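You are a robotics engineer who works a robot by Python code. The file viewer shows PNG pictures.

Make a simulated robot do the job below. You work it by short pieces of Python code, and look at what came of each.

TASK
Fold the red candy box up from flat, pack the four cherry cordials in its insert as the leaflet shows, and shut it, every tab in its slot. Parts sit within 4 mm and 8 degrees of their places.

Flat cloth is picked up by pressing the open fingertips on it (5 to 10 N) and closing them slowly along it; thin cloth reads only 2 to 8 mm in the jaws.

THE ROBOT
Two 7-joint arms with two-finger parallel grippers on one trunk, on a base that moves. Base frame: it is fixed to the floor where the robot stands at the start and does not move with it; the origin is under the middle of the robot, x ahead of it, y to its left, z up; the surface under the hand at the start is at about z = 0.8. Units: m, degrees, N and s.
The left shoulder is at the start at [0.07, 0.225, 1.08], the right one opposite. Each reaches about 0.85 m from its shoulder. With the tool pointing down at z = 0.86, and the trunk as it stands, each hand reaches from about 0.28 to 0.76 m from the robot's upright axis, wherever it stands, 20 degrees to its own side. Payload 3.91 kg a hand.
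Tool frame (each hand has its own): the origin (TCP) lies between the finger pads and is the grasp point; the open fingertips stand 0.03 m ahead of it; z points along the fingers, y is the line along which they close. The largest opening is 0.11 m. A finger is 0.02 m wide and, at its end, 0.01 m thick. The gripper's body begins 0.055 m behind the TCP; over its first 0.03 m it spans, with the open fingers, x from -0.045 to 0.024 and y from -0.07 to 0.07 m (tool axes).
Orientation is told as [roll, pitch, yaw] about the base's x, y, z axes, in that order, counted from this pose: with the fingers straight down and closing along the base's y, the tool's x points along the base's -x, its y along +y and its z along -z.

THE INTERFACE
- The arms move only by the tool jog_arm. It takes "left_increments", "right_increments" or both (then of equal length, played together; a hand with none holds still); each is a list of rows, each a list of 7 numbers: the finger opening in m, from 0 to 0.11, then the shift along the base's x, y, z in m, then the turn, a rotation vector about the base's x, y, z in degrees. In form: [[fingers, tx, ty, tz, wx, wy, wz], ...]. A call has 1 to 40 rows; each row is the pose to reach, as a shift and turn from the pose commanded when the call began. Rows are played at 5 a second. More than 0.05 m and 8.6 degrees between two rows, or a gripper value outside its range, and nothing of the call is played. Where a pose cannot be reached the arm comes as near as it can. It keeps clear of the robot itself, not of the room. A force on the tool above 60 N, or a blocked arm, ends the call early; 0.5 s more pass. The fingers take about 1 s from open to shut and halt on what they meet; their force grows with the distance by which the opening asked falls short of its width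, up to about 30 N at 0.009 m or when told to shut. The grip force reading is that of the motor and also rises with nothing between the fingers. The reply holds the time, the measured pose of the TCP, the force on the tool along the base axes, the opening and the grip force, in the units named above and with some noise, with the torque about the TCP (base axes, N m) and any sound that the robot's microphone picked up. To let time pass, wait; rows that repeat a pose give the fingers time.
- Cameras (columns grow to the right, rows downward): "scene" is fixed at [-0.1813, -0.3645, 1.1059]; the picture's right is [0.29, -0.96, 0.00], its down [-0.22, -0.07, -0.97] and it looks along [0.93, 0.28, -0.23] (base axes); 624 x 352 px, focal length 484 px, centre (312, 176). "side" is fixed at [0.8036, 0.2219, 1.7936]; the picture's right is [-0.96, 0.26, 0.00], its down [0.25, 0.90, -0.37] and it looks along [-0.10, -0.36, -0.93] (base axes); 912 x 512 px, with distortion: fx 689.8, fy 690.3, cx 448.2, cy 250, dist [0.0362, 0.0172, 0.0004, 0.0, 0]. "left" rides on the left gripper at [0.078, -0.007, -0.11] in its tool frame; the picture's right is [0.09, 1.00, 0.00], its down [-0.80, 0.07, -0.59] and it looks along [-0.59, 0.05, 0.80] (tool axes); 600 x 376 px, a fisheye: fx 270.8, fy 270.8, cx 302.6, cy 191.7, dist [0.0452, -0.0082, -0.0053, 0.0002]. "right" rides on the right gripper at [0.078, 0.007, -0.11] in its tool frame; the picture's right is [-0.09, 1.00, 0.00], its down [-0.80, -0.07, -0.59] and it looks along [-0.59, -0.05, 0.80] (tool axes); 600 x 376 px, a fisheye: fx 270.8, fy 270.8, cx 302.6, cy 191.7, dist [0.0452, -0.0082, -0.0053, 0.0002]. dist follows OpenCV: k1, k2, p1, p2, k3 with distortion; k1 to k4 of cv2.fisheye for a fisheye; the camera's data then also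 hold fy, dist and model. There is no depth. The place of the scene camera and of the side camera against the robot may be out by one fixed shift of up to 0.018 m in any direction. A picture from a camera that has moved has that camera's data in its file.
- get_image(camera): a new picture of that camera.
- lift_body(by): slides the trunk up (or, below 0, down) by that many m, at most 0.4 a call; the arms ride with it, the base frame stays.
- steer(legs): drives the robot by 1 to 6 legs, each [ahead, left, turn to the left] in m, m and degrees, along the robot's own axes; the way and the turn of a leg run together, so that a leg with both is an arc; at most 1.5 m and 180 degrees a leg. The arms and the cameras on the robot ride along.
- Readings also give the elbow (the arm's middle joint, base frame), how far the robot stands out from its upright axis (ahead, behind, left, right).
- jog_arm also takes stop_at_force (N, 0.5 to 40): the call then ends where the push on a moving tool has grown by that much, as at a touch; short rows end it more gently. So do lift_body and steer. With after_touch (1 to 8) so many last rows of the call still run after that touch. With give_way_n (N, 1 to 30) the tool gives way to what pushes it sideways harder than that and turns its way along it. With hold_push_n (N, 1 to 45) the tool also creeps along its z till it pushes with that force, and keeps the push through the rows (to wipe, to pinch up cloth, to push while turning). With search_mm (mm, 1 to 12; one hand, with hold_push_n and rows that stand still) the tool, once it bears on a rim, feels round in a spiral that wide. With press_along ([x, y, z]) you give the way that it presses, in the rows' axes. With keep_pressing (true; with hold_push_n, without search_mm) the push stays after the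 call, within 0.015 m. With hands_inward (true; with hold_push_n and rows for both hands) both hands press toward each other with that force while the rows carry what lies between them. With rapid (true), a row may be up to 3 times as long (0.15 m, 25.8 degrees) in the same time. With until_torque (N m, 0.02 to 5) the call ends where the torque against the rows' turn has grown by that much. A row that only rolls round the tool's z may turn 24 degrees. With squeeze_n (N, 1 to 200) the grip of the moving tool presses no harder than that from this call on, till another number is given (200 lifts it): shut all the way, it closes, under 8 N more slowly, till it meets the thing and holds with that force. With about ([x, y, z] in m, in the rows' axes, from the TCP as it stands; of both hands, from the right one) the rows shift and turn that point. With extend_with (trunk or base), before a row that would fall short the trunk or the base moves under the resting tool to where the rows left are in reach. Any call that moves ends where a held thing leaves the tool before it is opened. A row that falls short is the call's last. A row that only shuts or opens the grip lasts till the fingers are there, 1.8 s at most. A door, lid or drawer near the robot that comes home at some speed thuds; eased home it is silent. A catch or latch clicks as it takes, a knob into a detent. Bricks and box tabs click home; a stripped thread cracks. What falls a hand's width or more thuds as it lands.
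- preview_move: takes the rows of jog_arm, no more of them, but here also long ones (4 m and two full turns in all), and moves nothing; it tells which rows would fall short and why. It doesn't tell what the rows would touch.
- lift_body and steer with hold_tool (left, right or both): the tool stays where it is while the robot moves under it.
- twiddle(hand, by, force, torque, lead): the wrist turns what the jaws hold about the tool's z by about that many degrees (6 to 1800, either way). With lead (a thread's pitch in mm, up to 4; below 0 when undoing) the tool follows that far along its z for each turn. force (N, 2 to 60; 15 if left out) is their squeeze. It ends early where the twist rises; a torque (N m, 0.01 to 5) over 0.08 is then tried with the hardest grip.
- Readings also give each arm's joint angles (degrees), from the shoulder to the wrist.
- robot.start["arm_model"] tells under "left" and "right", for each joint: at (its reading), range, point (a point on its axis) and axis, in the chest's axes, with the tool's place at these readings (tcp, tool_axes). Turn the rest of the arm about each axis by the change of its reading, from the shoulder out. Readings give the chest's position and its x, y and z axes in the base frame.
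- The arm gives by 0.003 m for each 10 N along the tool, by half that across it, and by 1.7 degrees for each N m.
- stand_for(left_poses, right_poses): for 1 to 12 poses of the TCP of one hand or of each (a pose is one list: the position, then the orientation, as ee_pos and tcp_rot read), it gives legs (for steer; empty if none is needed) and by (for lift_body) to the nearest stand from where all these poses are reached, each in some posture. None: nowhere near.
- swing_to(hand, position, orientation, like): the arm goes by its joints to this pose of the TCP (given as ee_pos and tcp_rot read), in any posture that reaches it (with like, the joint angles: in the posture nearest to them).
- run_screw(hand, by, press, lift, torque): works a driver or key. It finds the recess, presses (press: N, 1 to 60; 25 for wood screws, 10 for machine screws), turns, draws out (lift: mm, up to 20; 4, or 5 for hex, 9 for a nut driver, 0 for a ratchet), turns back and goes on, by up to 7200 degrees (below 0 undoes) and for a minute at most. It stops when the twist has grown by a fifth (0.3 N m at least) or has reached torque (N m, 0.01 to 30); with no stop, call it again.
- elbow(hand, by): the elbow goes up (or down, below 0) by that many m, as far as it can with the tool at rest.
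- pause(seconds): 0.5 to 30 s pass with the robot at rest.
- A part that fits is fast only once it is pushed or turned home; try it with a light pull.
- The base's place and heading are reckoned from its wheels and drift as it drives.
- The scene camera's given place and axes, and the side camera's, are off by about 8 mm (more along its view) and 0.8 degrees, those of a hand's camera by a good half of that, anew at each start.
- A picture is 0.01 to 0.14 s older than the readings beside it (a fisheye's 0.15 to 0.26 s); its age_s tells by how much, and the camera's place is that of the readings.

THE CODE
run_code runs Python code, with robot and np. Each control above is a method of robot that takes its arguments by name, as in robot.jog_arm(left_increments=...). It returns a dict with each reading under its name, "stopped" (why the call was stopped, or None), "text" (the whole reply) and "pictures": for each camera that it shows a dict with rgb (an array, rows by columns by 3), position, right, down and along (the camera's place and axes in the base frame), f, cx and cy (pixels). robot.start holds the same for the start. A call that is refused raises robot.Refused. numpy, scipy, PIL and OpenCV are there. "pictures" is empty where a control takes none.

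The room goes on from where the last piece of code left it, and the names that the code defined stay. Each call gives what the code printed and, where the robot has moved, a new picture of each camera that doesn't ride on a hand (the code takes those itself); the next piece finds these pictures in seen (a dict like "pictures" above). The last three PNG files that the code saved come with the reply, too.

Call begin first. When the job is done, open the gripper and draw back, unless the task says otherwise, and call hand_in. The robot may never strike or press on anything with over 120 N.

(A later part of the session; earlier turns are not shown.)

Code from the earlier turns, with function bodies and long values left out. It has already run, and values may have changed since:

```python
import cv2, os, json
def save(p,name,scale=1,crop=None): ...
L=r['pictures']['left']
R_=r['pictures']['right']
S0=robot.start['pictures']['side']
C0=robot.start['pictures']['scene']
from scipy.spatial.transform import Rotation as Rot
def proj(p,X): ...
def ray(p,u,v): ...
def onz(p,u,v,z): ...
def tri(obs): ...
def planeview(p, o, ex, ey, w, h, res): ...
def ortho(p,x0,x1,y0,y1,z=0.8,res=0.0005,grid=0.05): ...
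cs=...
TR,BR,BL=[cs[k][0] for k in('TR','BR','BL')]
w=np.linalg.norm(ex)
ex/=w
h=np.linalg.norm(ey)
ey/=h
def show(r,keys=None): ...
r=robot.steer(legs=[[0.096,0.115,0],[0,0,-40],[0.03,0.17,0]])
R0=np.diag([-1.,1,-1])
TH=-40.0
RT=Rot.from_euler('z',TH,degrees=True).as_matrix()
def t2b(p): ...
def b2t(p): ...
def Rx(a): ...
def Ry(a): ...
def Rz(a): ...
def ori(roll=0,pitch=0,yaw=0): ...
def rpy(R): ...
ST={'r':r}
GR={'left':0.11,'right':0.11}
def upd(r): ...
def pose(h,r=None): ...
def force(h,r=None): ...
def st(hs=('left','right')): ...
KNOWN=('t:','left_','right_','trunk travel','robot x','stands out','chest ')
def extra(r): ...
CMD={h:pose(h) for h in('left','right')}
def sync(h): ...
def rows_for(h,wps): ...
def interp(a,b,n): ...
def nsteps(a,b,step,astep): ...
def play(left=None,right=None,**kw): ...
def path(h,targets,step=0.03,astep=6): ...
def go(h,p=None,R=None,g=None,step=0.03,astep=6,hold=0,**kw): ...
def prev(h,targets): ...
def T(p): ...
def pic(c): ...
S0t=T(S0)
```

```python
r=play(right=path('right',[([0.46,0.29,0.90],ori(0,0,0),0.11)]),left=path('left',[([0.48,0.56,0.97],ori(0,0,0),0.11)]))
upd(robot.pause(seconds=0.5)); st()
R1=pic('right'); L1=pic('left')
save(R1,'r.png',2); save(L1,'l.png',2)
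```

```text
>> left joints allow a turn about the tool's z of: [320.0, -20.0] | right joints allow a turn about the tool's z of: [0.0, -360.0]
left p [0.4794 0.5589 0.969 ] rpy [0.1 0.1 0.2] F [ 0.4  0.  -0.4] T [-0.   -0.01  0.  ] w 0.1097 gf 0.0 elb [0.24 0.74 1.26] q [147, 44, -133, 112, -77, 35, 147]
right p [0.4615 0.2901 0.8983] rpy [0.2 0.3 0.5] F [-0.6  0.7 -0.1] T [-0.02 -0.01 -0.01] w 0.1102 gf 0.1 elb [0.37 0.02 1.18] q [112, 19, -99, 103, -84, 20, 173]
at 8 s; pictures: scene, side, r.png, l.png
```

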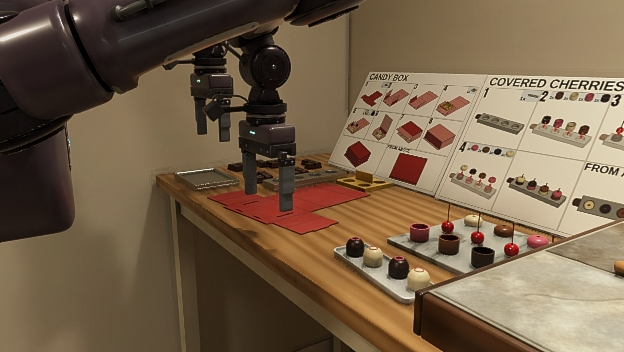

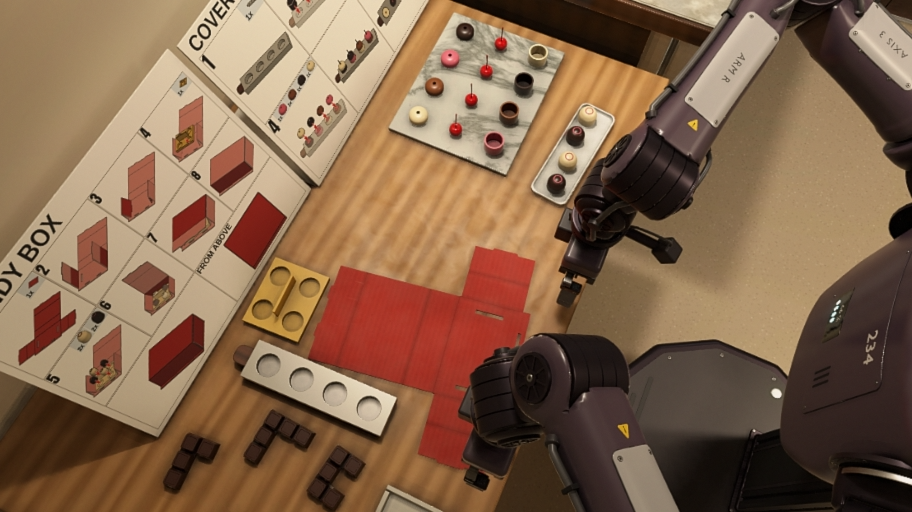

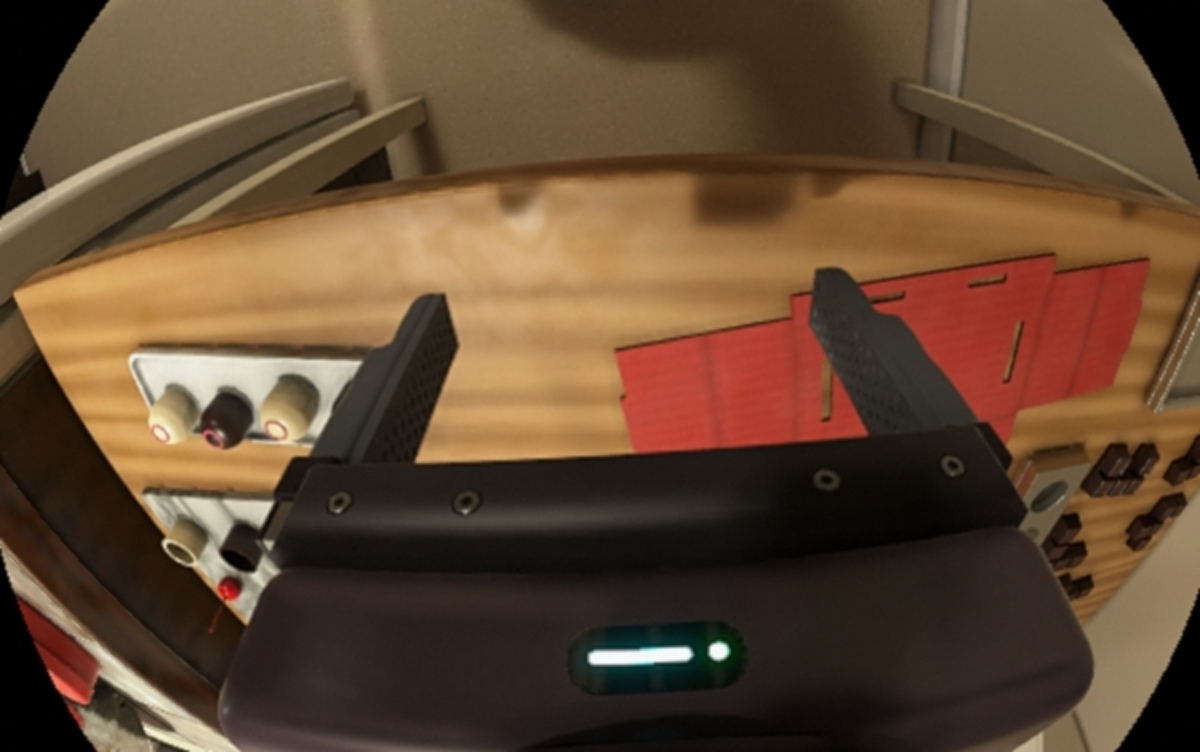

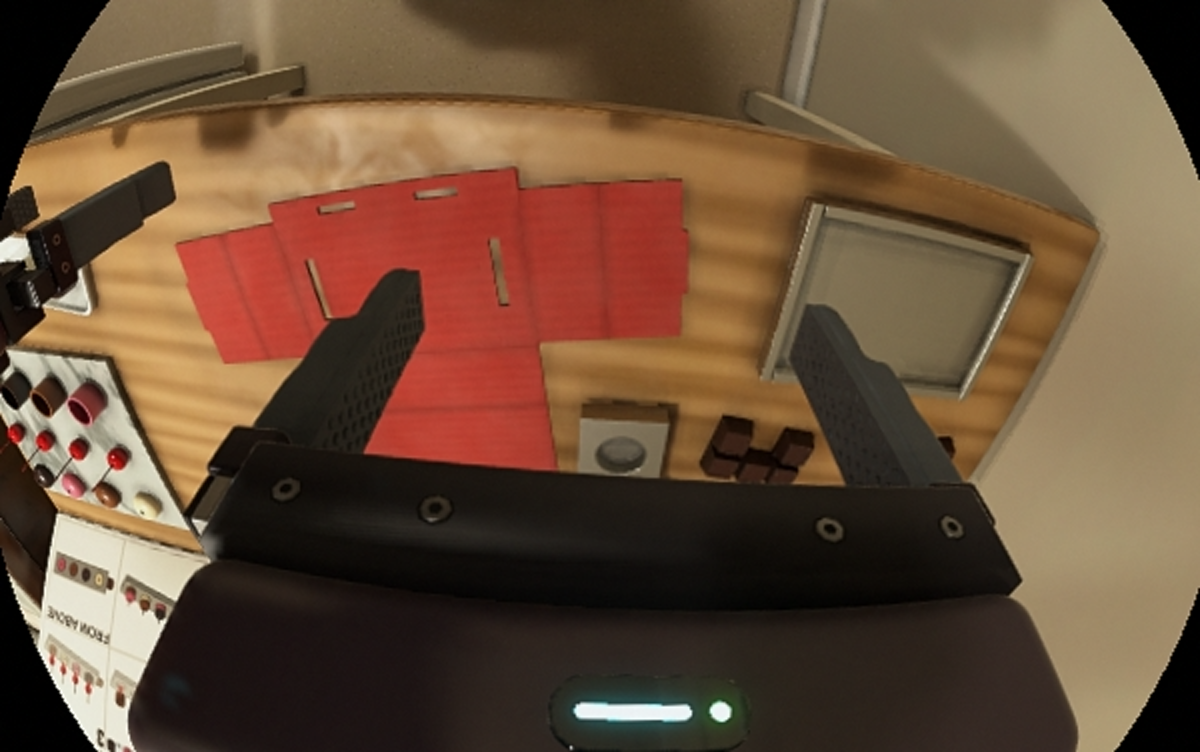

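```python
KNOWN=KNOWN+('left joints allow','right joints allow')
prev('right',[([0.50,0.25,0.92],ori(0,0,45)),([0.52,0.25,0.92],ori(0,0,90)),([0.52,0.25,0.83],ori(0,0,90))])
prev('left',[([0.50,0.56,0.97],ori(0,0,-45)),([0.52,0.56,0.97],ori(0,0,-90)),([0.52,0.56,0.83],ori(0,0,-90))])
r=play(right=path('right',[([0.53,0.25,0.92],ori(0,0,90),0.11)]),left=path('left',[([0.52,0.56,0.95],ori(0,0,-90),0.11)]))
upd(robot.pause(seconds=0.5)); st()
R2=pic('right'); L2=pic('left')
save(R2,'r.png',2); save(L2,'l.png',2)
```

```text
preview: every row is in reach
preview: every row is in reach
left p [0.5178 0.5592 0.9498] rpy [ -0.1  -0.2 -89.9] F [-0.   0.5  1.3] T [ 0.02 -0.02 -0.01] w 0.1097 gf 0.1 elb [0.27 0.72 1.27] q [143, 38, -138, 104, -71, 35, 56]
right p [0.5287 0.2498 0.9193] rpy [ 0.3 -0.1 90. ] F [-0.3  0.7  0.1] T [ 0.01 -0.    0.01] w 0.1102 gf 0.1 elb [0.33 0.03 1.26] q [129, 15, -123, 94, -66, 35, 75]
at 12 s; pictures: scene, side, r.png, l.png
```

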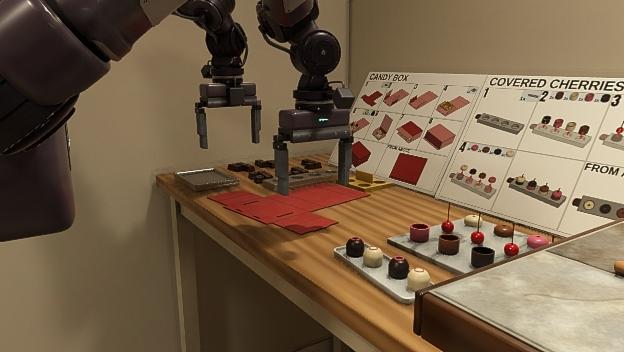

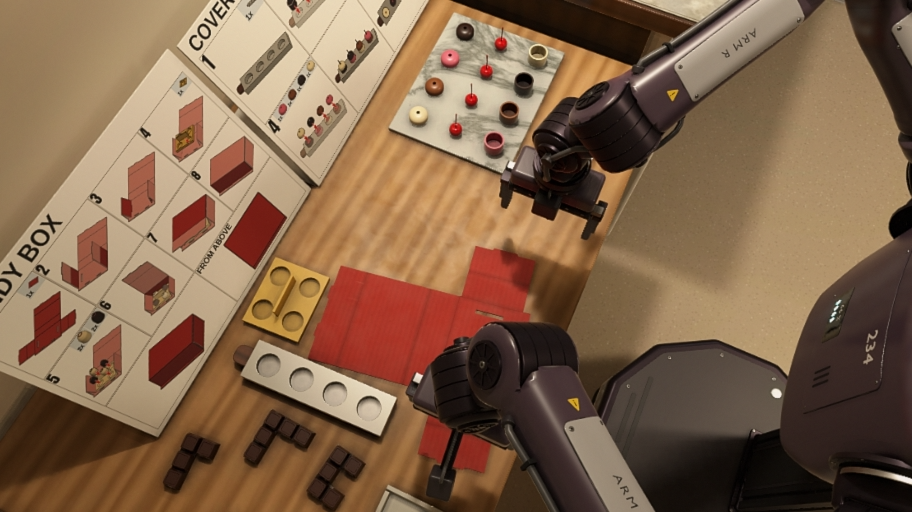

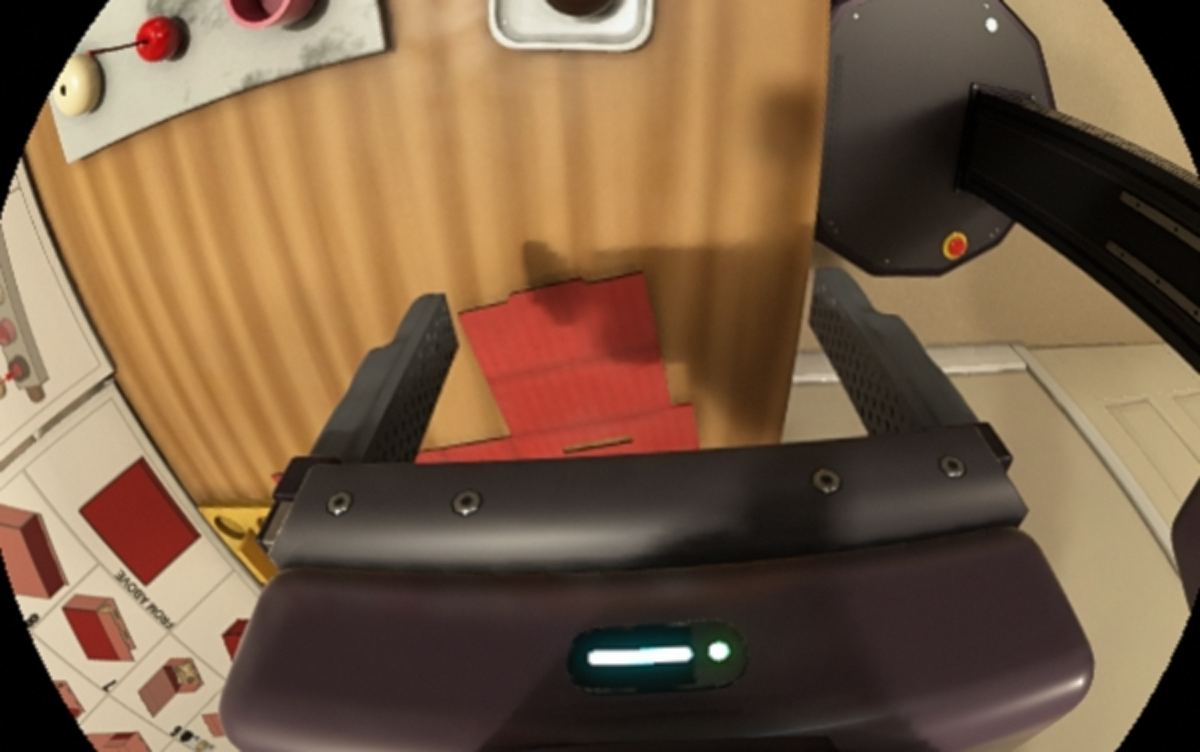

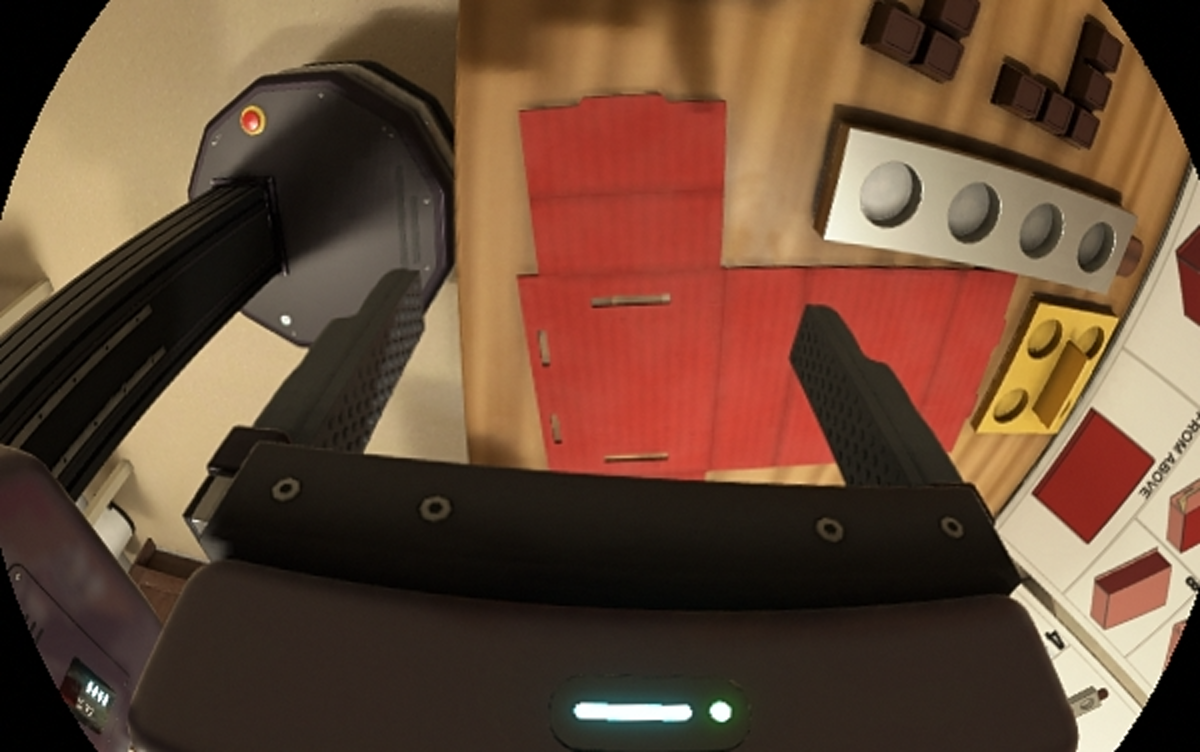

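```python
def avg(h,sec=0.8):
    r=upd(robot.pause(seconds=sec)); p,R=pose(h); return p,force(h)
go('right',[0.53,0.24,0.855],g=0.0,hold=4)
for i in range(4): print(avg('right'))
R3=pic('right'); save(R3,'r.png',2)
r=go('right',[0.53,0.24,0.815],step=0.002,stop_at_force=3)
print(r['text'])
for i in range(2): print(avg('right'))
```

```text
(array([0.5260987 , 0.24002488, 0.8553    ]), array([-0.11358149, -0.48692838,  0.4       ]))
(array([0.5260987 , 0.24002488, 0.8552    ]), array([-0.16553457, -0.26944073,  0.5       ]))
(array([0.5260987 , 0.24002488, 0.8552    ]), array([-0.60050987, -0.37334688,  0.7       ]))
(array([0.5260987 , 0.24002488, 0.8552    ]), array([-0.34339483, -0.67976466,  0.        ]))
STOPPED: stopped in row 15 (right hand): the force on the tool changed by as much as was asked; the commanded pose now lies on the row's line, as far along as the tool got
  >> stopped in row 15 (right hand): the force on the tool changed by as much as was asked; the commanded pose now lies on the row's line, as far along as the tool got
t: 21.0
left_ee_pos: [0.7561, 0.0955, 0.9497]
left_tcp_rot: [-0.1, -0.2, -129.9]
left_ft_force: [-0.9, -0.5, 0.2]
left_torque: [0.0, 0.04, -0.01]
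left_grip_width: 0.1097
left_grasp_force: 0.1
left_joint angles: [143.1, 38.2, -137.6, 104.1, -71.1, 35.6, 55.6]
left_elbow: [0.668, 0.3749, 1.264]
right_ee_pos: [0.5584, -0.1566, 0.8308]
right_tcp_rot: [0.3, -0.1, 50.0]
right_ft_force: [0.1, -0.3, 0.4]
right_torque: [0.02, 0.03, -0.02]
right_grip_width: 0.0
right_grasp_force: 23.5
right_joint angles: [119.4, 16.0, -126.6, 96.0, -59.5, 25.3, 76.8]
right_elbow: [0.2896, -0.2176, 1.2106]
right joints allow a turn about the tool's z of: [100.0, -260.0]
trunk travel left (down, up): [-0.574, 0.366]
robot x, y, heading: [0.2297, 0.2195, -40.7]
stands out: [0.553, 0.265, 0.482, 0.365]
chest position: [0.236, 0.2212, 1.0791]
chest axes: [[0.7567, -0.6537, -0.0044], [0.6537, 0.7567, -0.0008], [0.0038, -0.0023, 1.0]]
stopped in row 15 (right hand): the force on the tool changed by as much as was asked; the commanded pose now lies on the row's line, as far along as the tool got
(array([0.52808604, 0.23921218, 0.8306    ]), array([ 0.48692838, -0.11358149,  0.4       ]))
(array([0.52802176, 0.23928878, 0.8306    ]), array([ 0.75901945, -1.06013654,  1.4       ]))
at 23 s; pictures: scene, side, r.png
```

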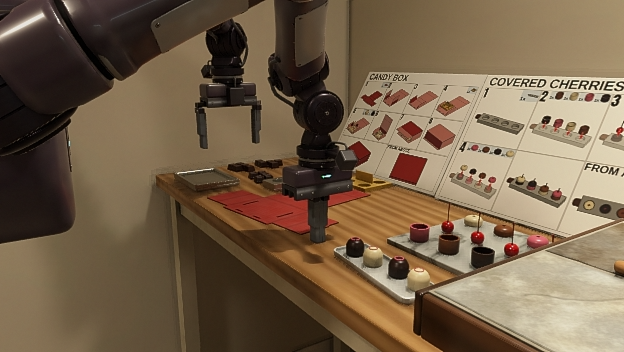

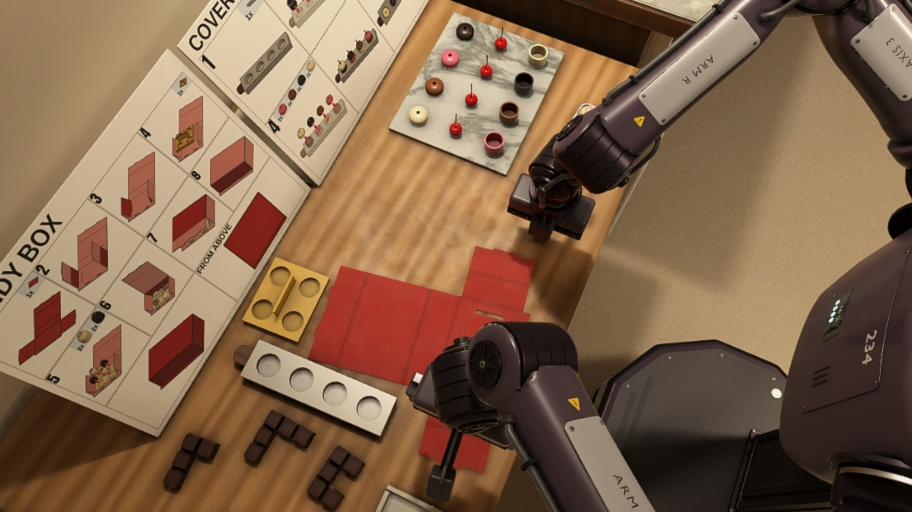

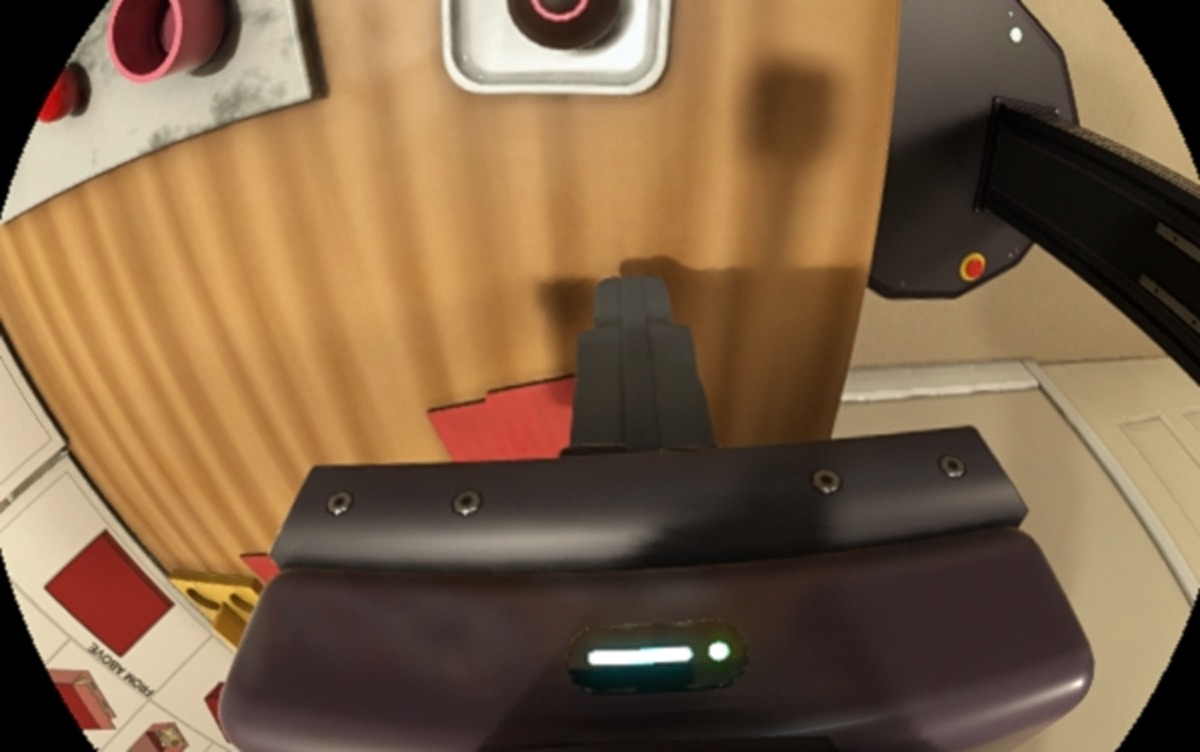

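```python
def extra(r):
    ex=[l for l in r['text'].split('\n') if not l.startswith(KNOWN) and l!=r.get('stopped')]
    if r.get('stopped'): print('STOPPED:',r['stopped'][:110])
    if ex: print('  >>',' | '.join(ex))
def snap(h,wait=0.6):
    if wait: upd(robot.pause(seconds=wait))
    p=pic(h); p['hand']=h; p['tcp'],p['Rt']=pose(h); p['w']=ST['r'][h+'_grip_width']; return p
VR=[];VL=[]
sync('right'); sync('left')
play(right=path('right',[([0.53,0.26,0.90],None,0.11)]),left=path('left',[([0.50,0.64,1.02],None,0.11)]))
for p,o in [([0.54,0.33,0.89],(0,0,90)),([0.56,0.40,0.97],(0,0,90)),([0.52,0.38,0.92],(0,0,10)),([0.58,0.40,0.99],(0,0,30)),([0.60,0.38,0.93],(0,0,150)),([0.55,0.36,0.93],(-20,0,90))]:
    R=Rx(o[0])@ori(0,0,o[2])
    go('right',p,R); VR.append(snap('right')); st('right')
go('right',[0.50,0.20,0.98],ori(0,0,90))
for p,o in [([0.52,0.56,0.90],(0,0,-90)),([0.56,0.50,0.97],(0,0,-90)),([0.51,0.50,0.92],(0,0,-10)),([0.58,0.48,0.99],(0,0,-30)),([0.58,0.50,0.93],(0,0,-150)),([0.53,0.52,0.93],(20,0,-90))]:
    R=Rx(o[0])@ori(0,0,o[2])
    go('left',p,R); VL.append(snap('left')); st('left')
def mosaic(ims,nc):
    ims=[i['rgb'] if isinstance(i,dict) else i for i in ims]
    while len(ims)%nc: ims.append(np.zeros_like(ims[0]))
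    return np.vstack([np.hstack(ims[i:i+nc]) for i in range(0,len(ims),nc)])
save(mosaic(VR,2),'r.png'); save(mosaic(VL,2),'l.png')
```

```text
right p [0.5399 0.3317 0.8892] rpy [ 0.3  0.1 90.1] F [ 0.3 -1.6 -1.2] T [-0.01 -0.01 -0.02] w 0.1097 gf 0.0 elb [0.36 0.1  1.23] q [122, 2, -120, 82, -65, 36, 79]
right p [0.5604 0.4001 0.9693] rpy [-0.2  0.  90.1] F [-0.3 -0.4  0. ] T [ 0.01  0.01 -0.02] w 0.1097 gf 0.0 elb [0.33 0.19 1.24] q [128, -15, -123, 59, -72, 52, 71]
right p [0.5203 0.3809 0.9198] rpy [ 0.  -0.2 10.1] F [ 0.6 -0.2  0.2] T [0. 0. 0.] w 0.1097 gf 0.1 elb [0.36 0.13 1.22] q [121, -4, -111, 77, -74, 35, 159]
  >> right hand out of reach, approached as far as the arm can: row 4 (row 4: the arm would meet the robot's body; short by 0.022 m and 5.0 degrees)
right p [0.5648 0.3961 0.9734] rpy [-0.1  0.3 25.1] F [-0.2  0.7 -0.7] T [-0.01  0.03  0.01] w 0.1097 gf 0.1 elb [0.33 0.19 1.24] q [128, -16, -125, 57, -72, 54, 134]
right p [0.5862 0.3749 0.9135] rpy [ 3.000e-01 -1.000e-01  1.456e+02] F [ 0.5 -0.4 -0.2] T [ 0.    0.01 -0.02] w 0.1097 gf 0.3 elb [0.34 0.18 1.23] q [124, -14, -132, 63, -58, 52, 23]
  >> right hand out of reach, approached as far as the arm can: row 9 (row 9: the arm would meet the robot's body; short by 0.007 m and 9.0 degrees)
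right p [0.5523 0.3619 0.9131] rpy [  1.4  14.  105.1] F [-0.8  0.6  0. ] T [-0.01  0.02  0.03] w 0.1097 gf 0.0 elb [0.35 0.2  1.22] q [122, -18, -124, 62, -82, 41, 53]
left p [0.5216 0.5613 0.8999] rpy [ -0.1  -0.2 -89.9] F [-0.2 -0.2  0.1] T [ 0.01 -0.02  0.01] w 0.1097 gf 0.0 elb [0.29 0.73 1.24] q [135, 41, -136, 105, -69, 28, 57]
left p [0.5607 0.5013 0.9701] rpy [  0.   -0.2 -89.9] F [ 0.9  0.3 -0.4] T [ 0.03  0.03 -0.06] w 0.1097 gf 0.1 elb [0.31 0.67 1.27] q [136, 27, -130, 91, -74, 39, 56]
left p [0.5106 0.4999 0.9209] rpy [ -0.1   0.  -10.1] F [-0.6  0.2  0.3] T [0.04 0.02 0.01] w 0.1097 gf 0.0 elb [0.31 0.71 1.23] q [129, 37, -121, 105, -76, 27, 143]
left p [0.5809 0.481  0.9897] rpy [ -0.1   0.3 -29.9] F [ 0.1  0.2 -0.6] T [-0.02 -0.01  0.01] w 0.1097 gf 0.1 elb [0.32 0.63 1.27] q [135, 20, -131, 83, -76, 44, 113]
left p [0.581  0.5005 0.9302] rpy [   0.    -0.2 -150. ] F [ 0.2  0.8 -0.3] T [0.03 0.04 0.  ] w 0.1097 gf 0.1 elb [0.33 0.65 1.25] q [131, 25, -133, 88, -69, 37, -3]
left p [0.5318 0.52   0.9309] rpy [ -0.2  19.9 -90.2] F [-0.   1.1  0.2] T [-0.01  0.   -0.01] w 0.1097 gf 0.1 elb [0.32 0.61 1.28] q [136, 17, -136, 98, -78, 32, 63]
at 63 s; pictures: scene, side, r.png, l.png
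```

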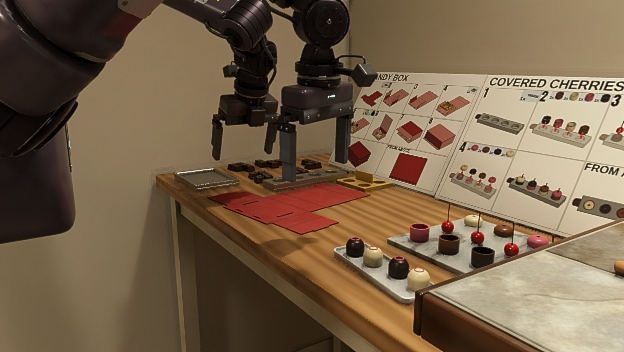

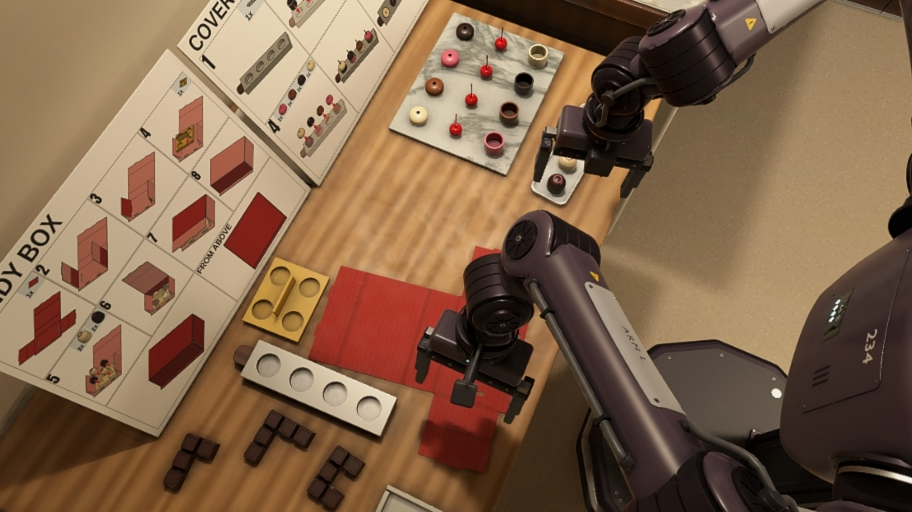

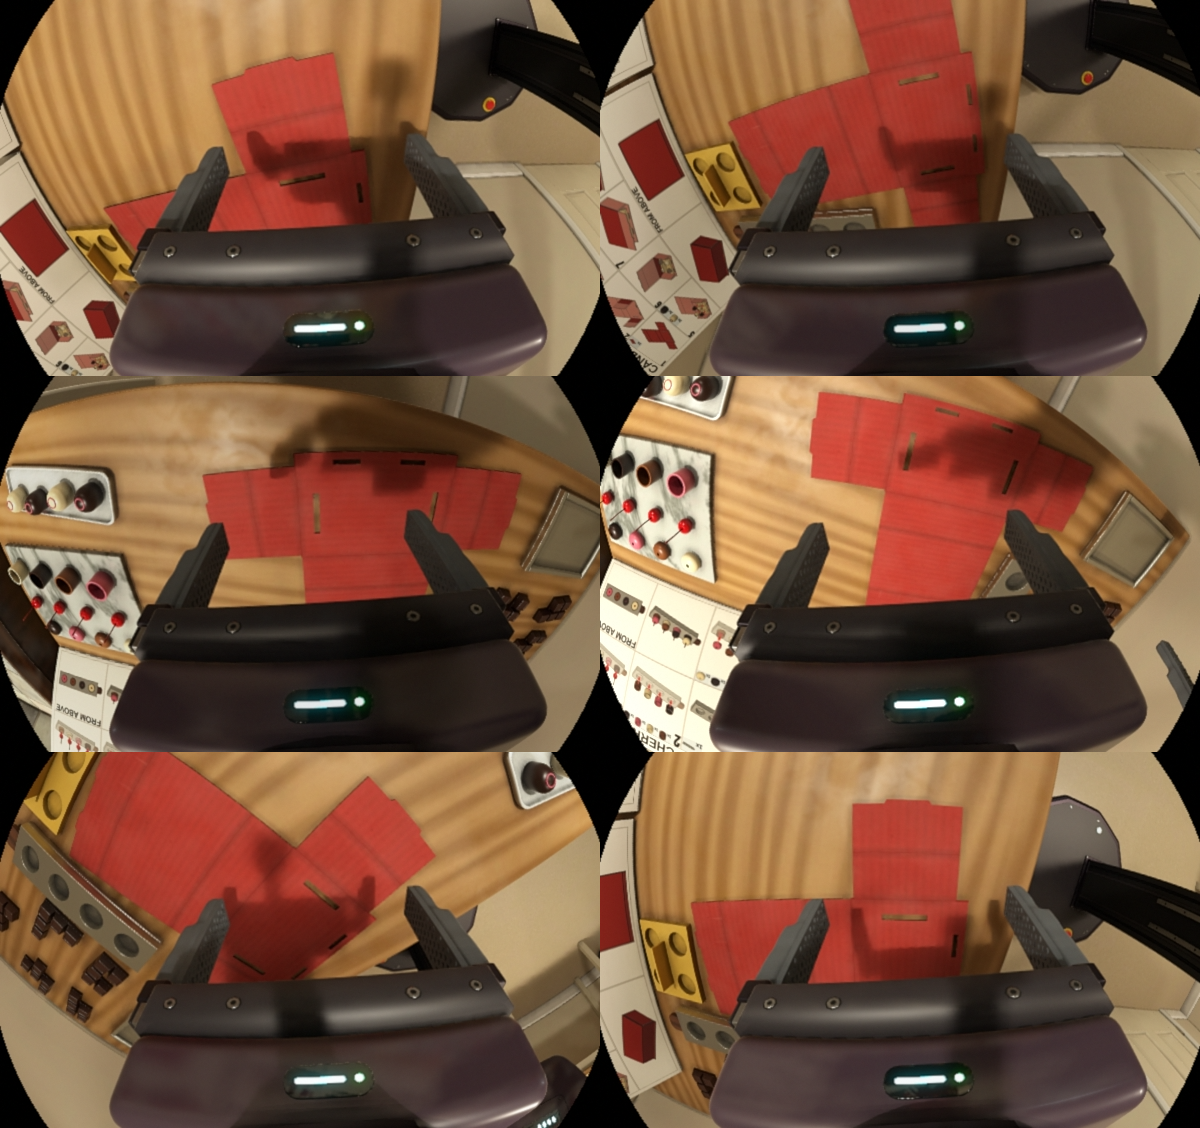

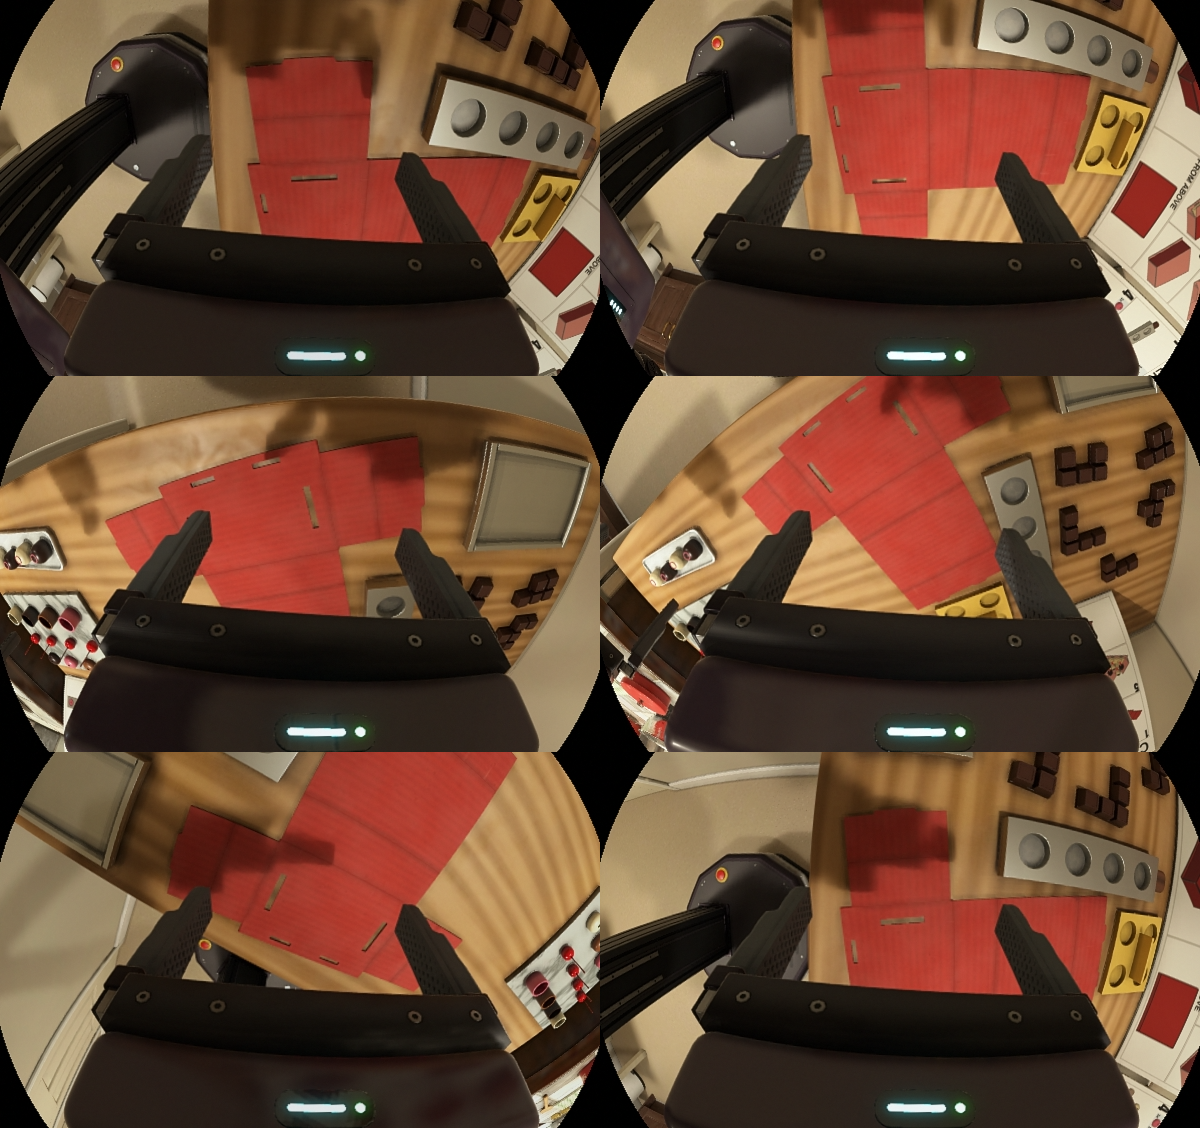

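```python
def play(left=None,right=None,**kw):
    W={h:w for h,w in(('left',left),('right',right)) if w}
    n=max(len(w) for w in W.values())
    for h in W: W[h]=list(W[h])+[W[h][-1]]*(n-len(W[h]))
    for i in range(0,n,40):
        a={h+'_increments':rows_for(h,w[i:i+40]) for h,w in W.items()}
        r=upd(robot.jog_arm(**a,**kw)); extra(r)
        for h,w in W.items():
            last=w[i:i+40][-1]; CMD[h]=(np.array(last[0],float),last[1]); GR[h]=last[2]
        short='out of reach' in r['text']
        r['short']=short
        if r.get('stopped') or short or any(k in kw for k in('hold_push_n','give_way_n')):
            for h in W: sync(h)
            if r.get('stopped') or short: break
    return r
sync('left'); sync('right')
from scipy.optimize import least_squares
from scipy.ndimage import map_coordinates, gaussian_filter
def corr(p,c):
    # c: 3 shifts, 3 rotvec in the camera's own axes
    M=np.stack([p['right'],p['down'],p['along']],1)
    U,_,Vt=np.linalg.svd(M); M=U@Vt
    q=dict(p); q['position']=p['position']+M@c[:3]
    M2=M@Rot.from_rotvec(c[3:6]).as_matrix()
    q['right'],q['down'],q['along']=M2.T
    return q
def redness(p):
    if 'red' not in p:
        im=p['rgb'].astype(float); p['red']=im[...,0]-im[...,1]
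        p['ratio']=(im[...,0]-im[...,1])/(im[...,0]+5)
    return p['red']
ZC=0.8025
def outline(d):
    W,D,F0,F1,FL,LW,LL=d
    segs=[]  # (a,b,outward normal)
    segs.append(((-D,-W+.004),(-D,W-.004),(-1,0),12))
    for s in(1,-1):
        segs.append(((-F1,s*(W+.006)),(-F1,s*(W+FL-.004)),(-1,0),8))
        segs.append(((-F0,s*(W+.006)),(-F0,s*(W+FL-.004)),(1,0),8))
        segs.append(((-F0-.004,s*(W+FL)),(-F0-.021,s*(W+FL)),(0,s),4))
        segs.append(((-F1+.004,s*(W+FL)),(-F1+.021,s*(W+FL)),(0,s),4))
        segs.append(((0.006,s*LW),(LL-.004,s*LW),(0,s),16))
        segs.append(((-D+.004,s*W),(-F1-.004,s*W),(0,s),2))
        segs.append(((LL,s*(LW-.004)),(LL,s*(LW-.025)),(1,0),4))
    P=[];N=[]
    for a,b,n,k in segs:
        for t in np.linspace(0,1,k): P.append(np.array(a)*(1-t)+np.array(b)*t); N.append(n)
    return np.array(P),np.array(N,float)
def place(P,bp,z=None):
    c,s=np.cos(bp[2]),np.sin(bp[2]); Q=P@np.array([[c,s],[-s,c]])+bp[:2]
    return np.c_[Q,np.full(len(Q),ZC if z is None else z)]
def findedges(p,X,X2,rng):
    uv=proj(p,X); n=proj(p,X2)-uv; n/=np.linalg.norm(n,axis=1)[:,None]
    redness(p); ts=np.arange(-rng,rng+.01,0.25); out=[]
    H,Wd=p['red'].shape
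    for i in range(len(uv)):
        q=uv[i]+ts[:,None]*n[i]
        if q[:,0].min()<3 or q[:,1].min()<3 or q[:,0].max()>Wd-4 or q[:,1].max()>H-4: continue
        if p.get('model')=='fisheye' and (np.hypot(*(uv[i]-[302,191]))>290 or (uv[i,1]>208 and 90<uv[i,0]<540)): continue
        v=map_coordinates(p['red'],[q[:,1],q[:,0]],order=1); ra=map_coordinates(p['ratio'],[q[:,1],q[:,0]],order=1)
        rr=map_coordinates(p['rgb'][...,0].astype(float),[q[:,1],q[:,0]],order=1)
        if ra[:4].mean()<0.55 or not(0.12<ra[-4:].mean()<0.45) or rr[-4:].mean()<100 or rr[:4].mean()<130: continue
        mid=(v[:4].mean()+v[-4:].mean())/2; k=np.argmax(v<mid)
        if k<2: continue
        t=ts[k-1]+0.25*(v[k-1]-mid)/(v[k-1]-v[k]); out.append((i,uv[i]+t*n[i],n[i]))
    return out
views=[('right',p) for p in VR+[R1,R2]]+[('left',p) for p in VL+[L1,L2]]
x=np.r_[0.577,0.462,np.radians(8.8), 0.075,0.106,0.0,0.094,0.084,0.075,0.189, np.zeros(12)]
def unpack(x): return x[:3],x[3:10],{'right':x[10:16],'left':x[16:22]}
for rng in(14,10,6,4,4):
    bp,d,cc=unpack(x); P,N=outline(d); obs=[]
    for h,p in views:
        redness(p); e=findedges(corr(p,cc[h]),place(P,bp),place(P+N*0.001,bp),rng)
        if e: obs.append((h,p,np.array([a[0] for a in e]),np.array([a[1] for a in e]),np.array([a[2] for a in e])))
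    def res(x,each=False):
        bp,d,cc=unpack(x); P,N=outline(d); X=place(P,bp); o=[]
        for h,p,i,uv,n in obs: o.append(((proj(corr(p,cc[h]),X[i])-uv)*n).sum(1))
        if each: return o
        return np.concatenate(o+[x[10:13]/0.005,x[13:16]/0.01,x[16:19]/0.005,x[19:22]/0.01,[x[5]/0.0001]])
    s=least_squares(res,x,loss='soft_l1',x_scale=0.001); x=s.x
    print(rng,len(s.fun),np.round(np.median(np.abs(s.fun)),2))
bp,d,cc=unpack(x); print(bp[:2],np.degrees(bp[2]),np.round(d,4)); print({h:(np.round(c[:3]*1000,1),np.round(np.degrees(c[3:]),2)) for h,c in cc.items()})
print([(len(o),round(float(np.sqrt(np.mean(o**2))),2)) for o in res(x,True)])
CAL=dict(cc); BP=bp.copy(); DIM=d.copy()
```

```text
14 421 0.49
10 633 0.32
6 699 0.33
4 728 0.32
4 728 0.32
[0.59058743 0.45244084] 8.677437743827419 [0.0748 0.1051 0.     0.0936 0.0839 0.0737 0.1892]
{'right': (array([-7.7,  2.9, -2.5]), array([-0.46,  0.08, -0.29])), 'left': (array([-0.9, -1.1,  5.7]), array([-0.16, -0.07, -0.29]))}
[(32, 0.31), (49, 0.36), (37, 0.5), (62, 0.25), (47, 0.4), (45, 0.52), (50, 0.39), (17, 0.63), (28, 0.76), (63, 0.89), (40, 0.46), (56, 0.4), (40, 0.53), (32, 0.17), (67, 0.42), (50, 0.42)]
at 63 s; pictures: none, as the robot has not moved
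```

```python
def C(p,h=None): return corr(p,CAL[h or p['hand']])
def boxview(p,bp,x0=-0.125,x1=0.21,y0=-0.18,y1=0.18,res=0.0003,z=ZC):
    c,s=np.cos(bp[2]),np.sin(bp[2]); ex=np.array([c,s,0]); ey=np.array([-s,c,0])
    o=np.r_[bp[:2],z]+ex*x1+ey*y1
    im=planeview(p,o,-ey,-ex,y1-y0,x1-x0,res)
    for x in np.arange(np.ceil(x0/.01)*.01,x1,.01):
        i=int(round((x1-x)/res)); cv2.line(im,(0,i),(8,i),(0,255,255),1); cv2.putText(im,'%d'%round(x*1000),(10,i+4),0,0.35,(0,255,255),1)
    for y in np.arange(np.ceil(y0/.01)*.01,y1,.01):
        j=int(round((y1-y)/res)); cv2.line(im,(j,0),(j,8),(0,255,255),1); cv2.putText(im,'%d'%round(y*1000),(j-10,20),0,0.33,(0,255,255),1)
    return im
for h,p in(('right',VR[0]),('left',VL[0])):
    q=C(p)
    for s in(1,-1):
        print(h,s,[np.round(proj(q,p['tcp']+p['Rt']@np.array([xx,s*yy,0.03])),1).tolist() for xx,yy in((0.01,0.055),(-0.01,0.055),(0.01,0.065))])
save(np.hstack([cv2.resize(VR[0]['rgb'][110:230,170:470],None,fx=4,fy=4,interpolation=cv2.INTER_CUBIC)]),'f.png')
save(boxview(C(VR[0]),BP,-0.12,0.03,-0.175,0.0,0.0002),'a.png')
save(boxview(C(VL[1]),BP,-0.12,0.21,-0.12,0.12,0.0003),'b.png')
```

```text
right 1 [[405.1, 133.7], [401.6, 162.0], [420.3, 133.3]]
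right -1 [[224.4, 146.1], [231.5, 173.3], [209.3, 147.7]]
left 1 [[401.6, 150.5], [392.6, 178.8], [416.8, 152.5]]
left -1 [[209.9, 134.2], [212.8, 164.5], [193.3, 133.5]]
at 63 s; pictures: f.png, a.png, b.png
```

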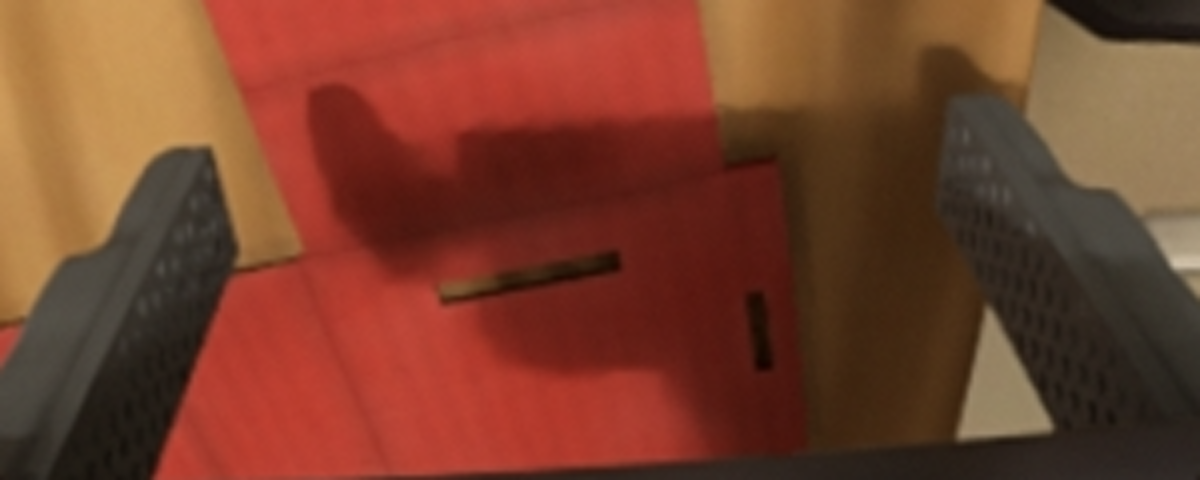

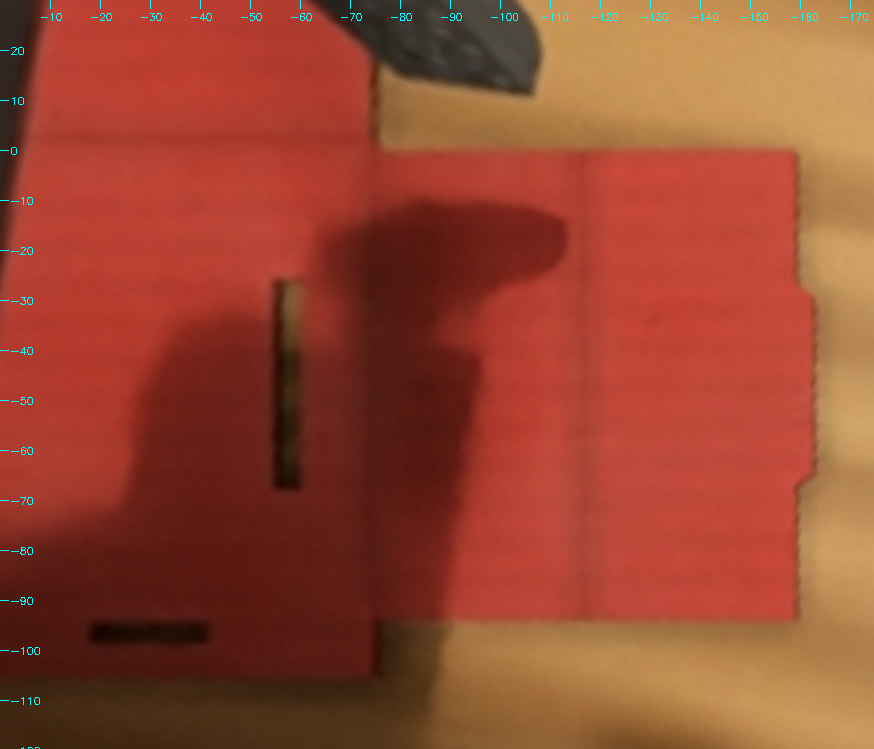

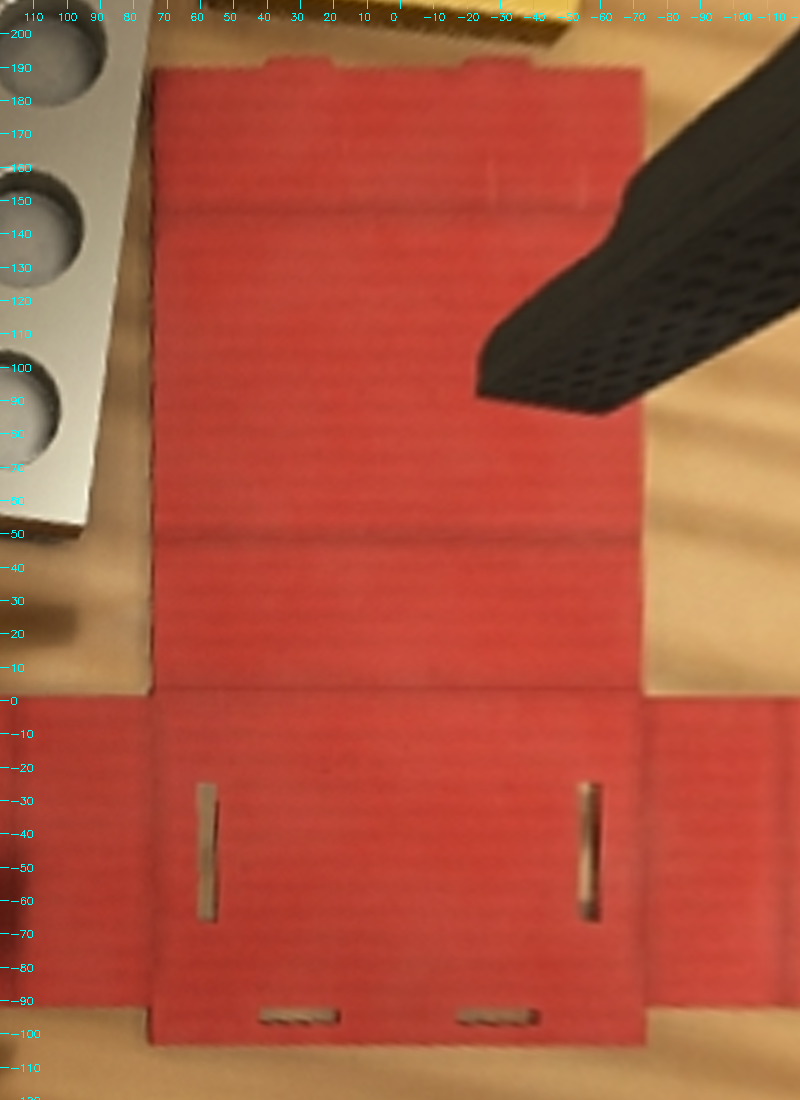

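```python
play(left=path('left',[([0.47,0.55,0.96],ori(0,0,-90))]),right=path('right',[([0.47,0.24,0.96],ori(0,0,90))]))
r=upd(robot.steer(legs=[[0.075,0.045,0.7]])); extra(r); sync('left'); sync('right')
print(r['robot x, y, heading'],b2t(r['robot x, y, heading'][:2]+[0]),r['stands out']); st()
for ro in(40,0,-30,-45):
    print(ro,end=' '); prev('right',[([0.53,0.31,0.90],Rx(ro)@ori(0,0,90)),([0.53,0.31,0.85],None)])
for ro in(-40,0,30,45):
    print(ro,end=' '); prev('left',[([0.53,0.49,0.90],Rx(ro)@ori(0,0,-90)),([0.53,0.49,0.85],None)])
prev('left',[([0.84,0.49,0.90],ori(0,0,-90)),([0.84,0.49,0.85],None)])
```

```text
[0.3167, 0.2151, -40.0] [0.10434266 0.368347   0.        ] [0.508, 0.265, 0.502, 0.395]
left p [0.5428 0.6018 0.9586] rpy [  0.1   0.1 -89.3] F [0.6 0.5 0.1] T [-0.   -0.01  0.02] w 0.1097 gf 0.1 elb [0.31 0.79 1.27] q [148, 44, -135, 115, -74, 34, 61]
right p [0.5476 0.2915 0.9611] rpy [-0.1 -0.2 90.8] F [0.1 0.1 0.2] T [0.   0.   0.02] w 0.1097 gf 0.0 elb [0.39 0.04 1.27] q [134, 23, -115, 107, -72, 36, 80]
40 preview: every row is in reach
0 preview: every row is in reach
-30 preview: every row is in reach
-45 preview: right hand would fall short: row 1, 2 (row 1: the arm would meet the robot's body; short by 0.017 m and 12.0 degrees; no clear posture reaches the last pose from here; it does with the base 0.071 m ahead and 0.071 to the left; it does with the tool turned by [12.0, -10.0, 0.0] degrees about the base axes; with extend_with the robot looks for a place from which the rows are in reach)
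-40 preview: every row is in reach
0 preview: every row is in reach
30 preview: left hand would fall short: row 2 (row 2: the arm would meet the other arm; short by 0.005 m and 0.0 degrees; the last pose is in reach with the trunk moved by -0.05 m; with extend_with the robot looks for a place from which the rows are in reach)
45 preview: left hand would fall short: row 1, 2 (row 1: the arm would meet the other arm; short by 0.025 m and 8.0 degrees; the last pose is in reach with the trunk moved by 0.2 m; with extend_with the robot looks for a place from which the rows are in reach)
preview: left hand would fall short: row 1, 2 (row 1: joint 3 at its end (1 is at the shoulder); short by 0.073 m and 0.0 degrees; no clear posture reaches the last pose from here; it does with the base 0.1 m ahead and 0.0 to the left; it does with the tool turned by [-19.0, -23.0, 0.0] degrees about the base axes; with extend_with the robot looks for a place from which the rows are in reach)
at 67 s; pictures: scene, side
```

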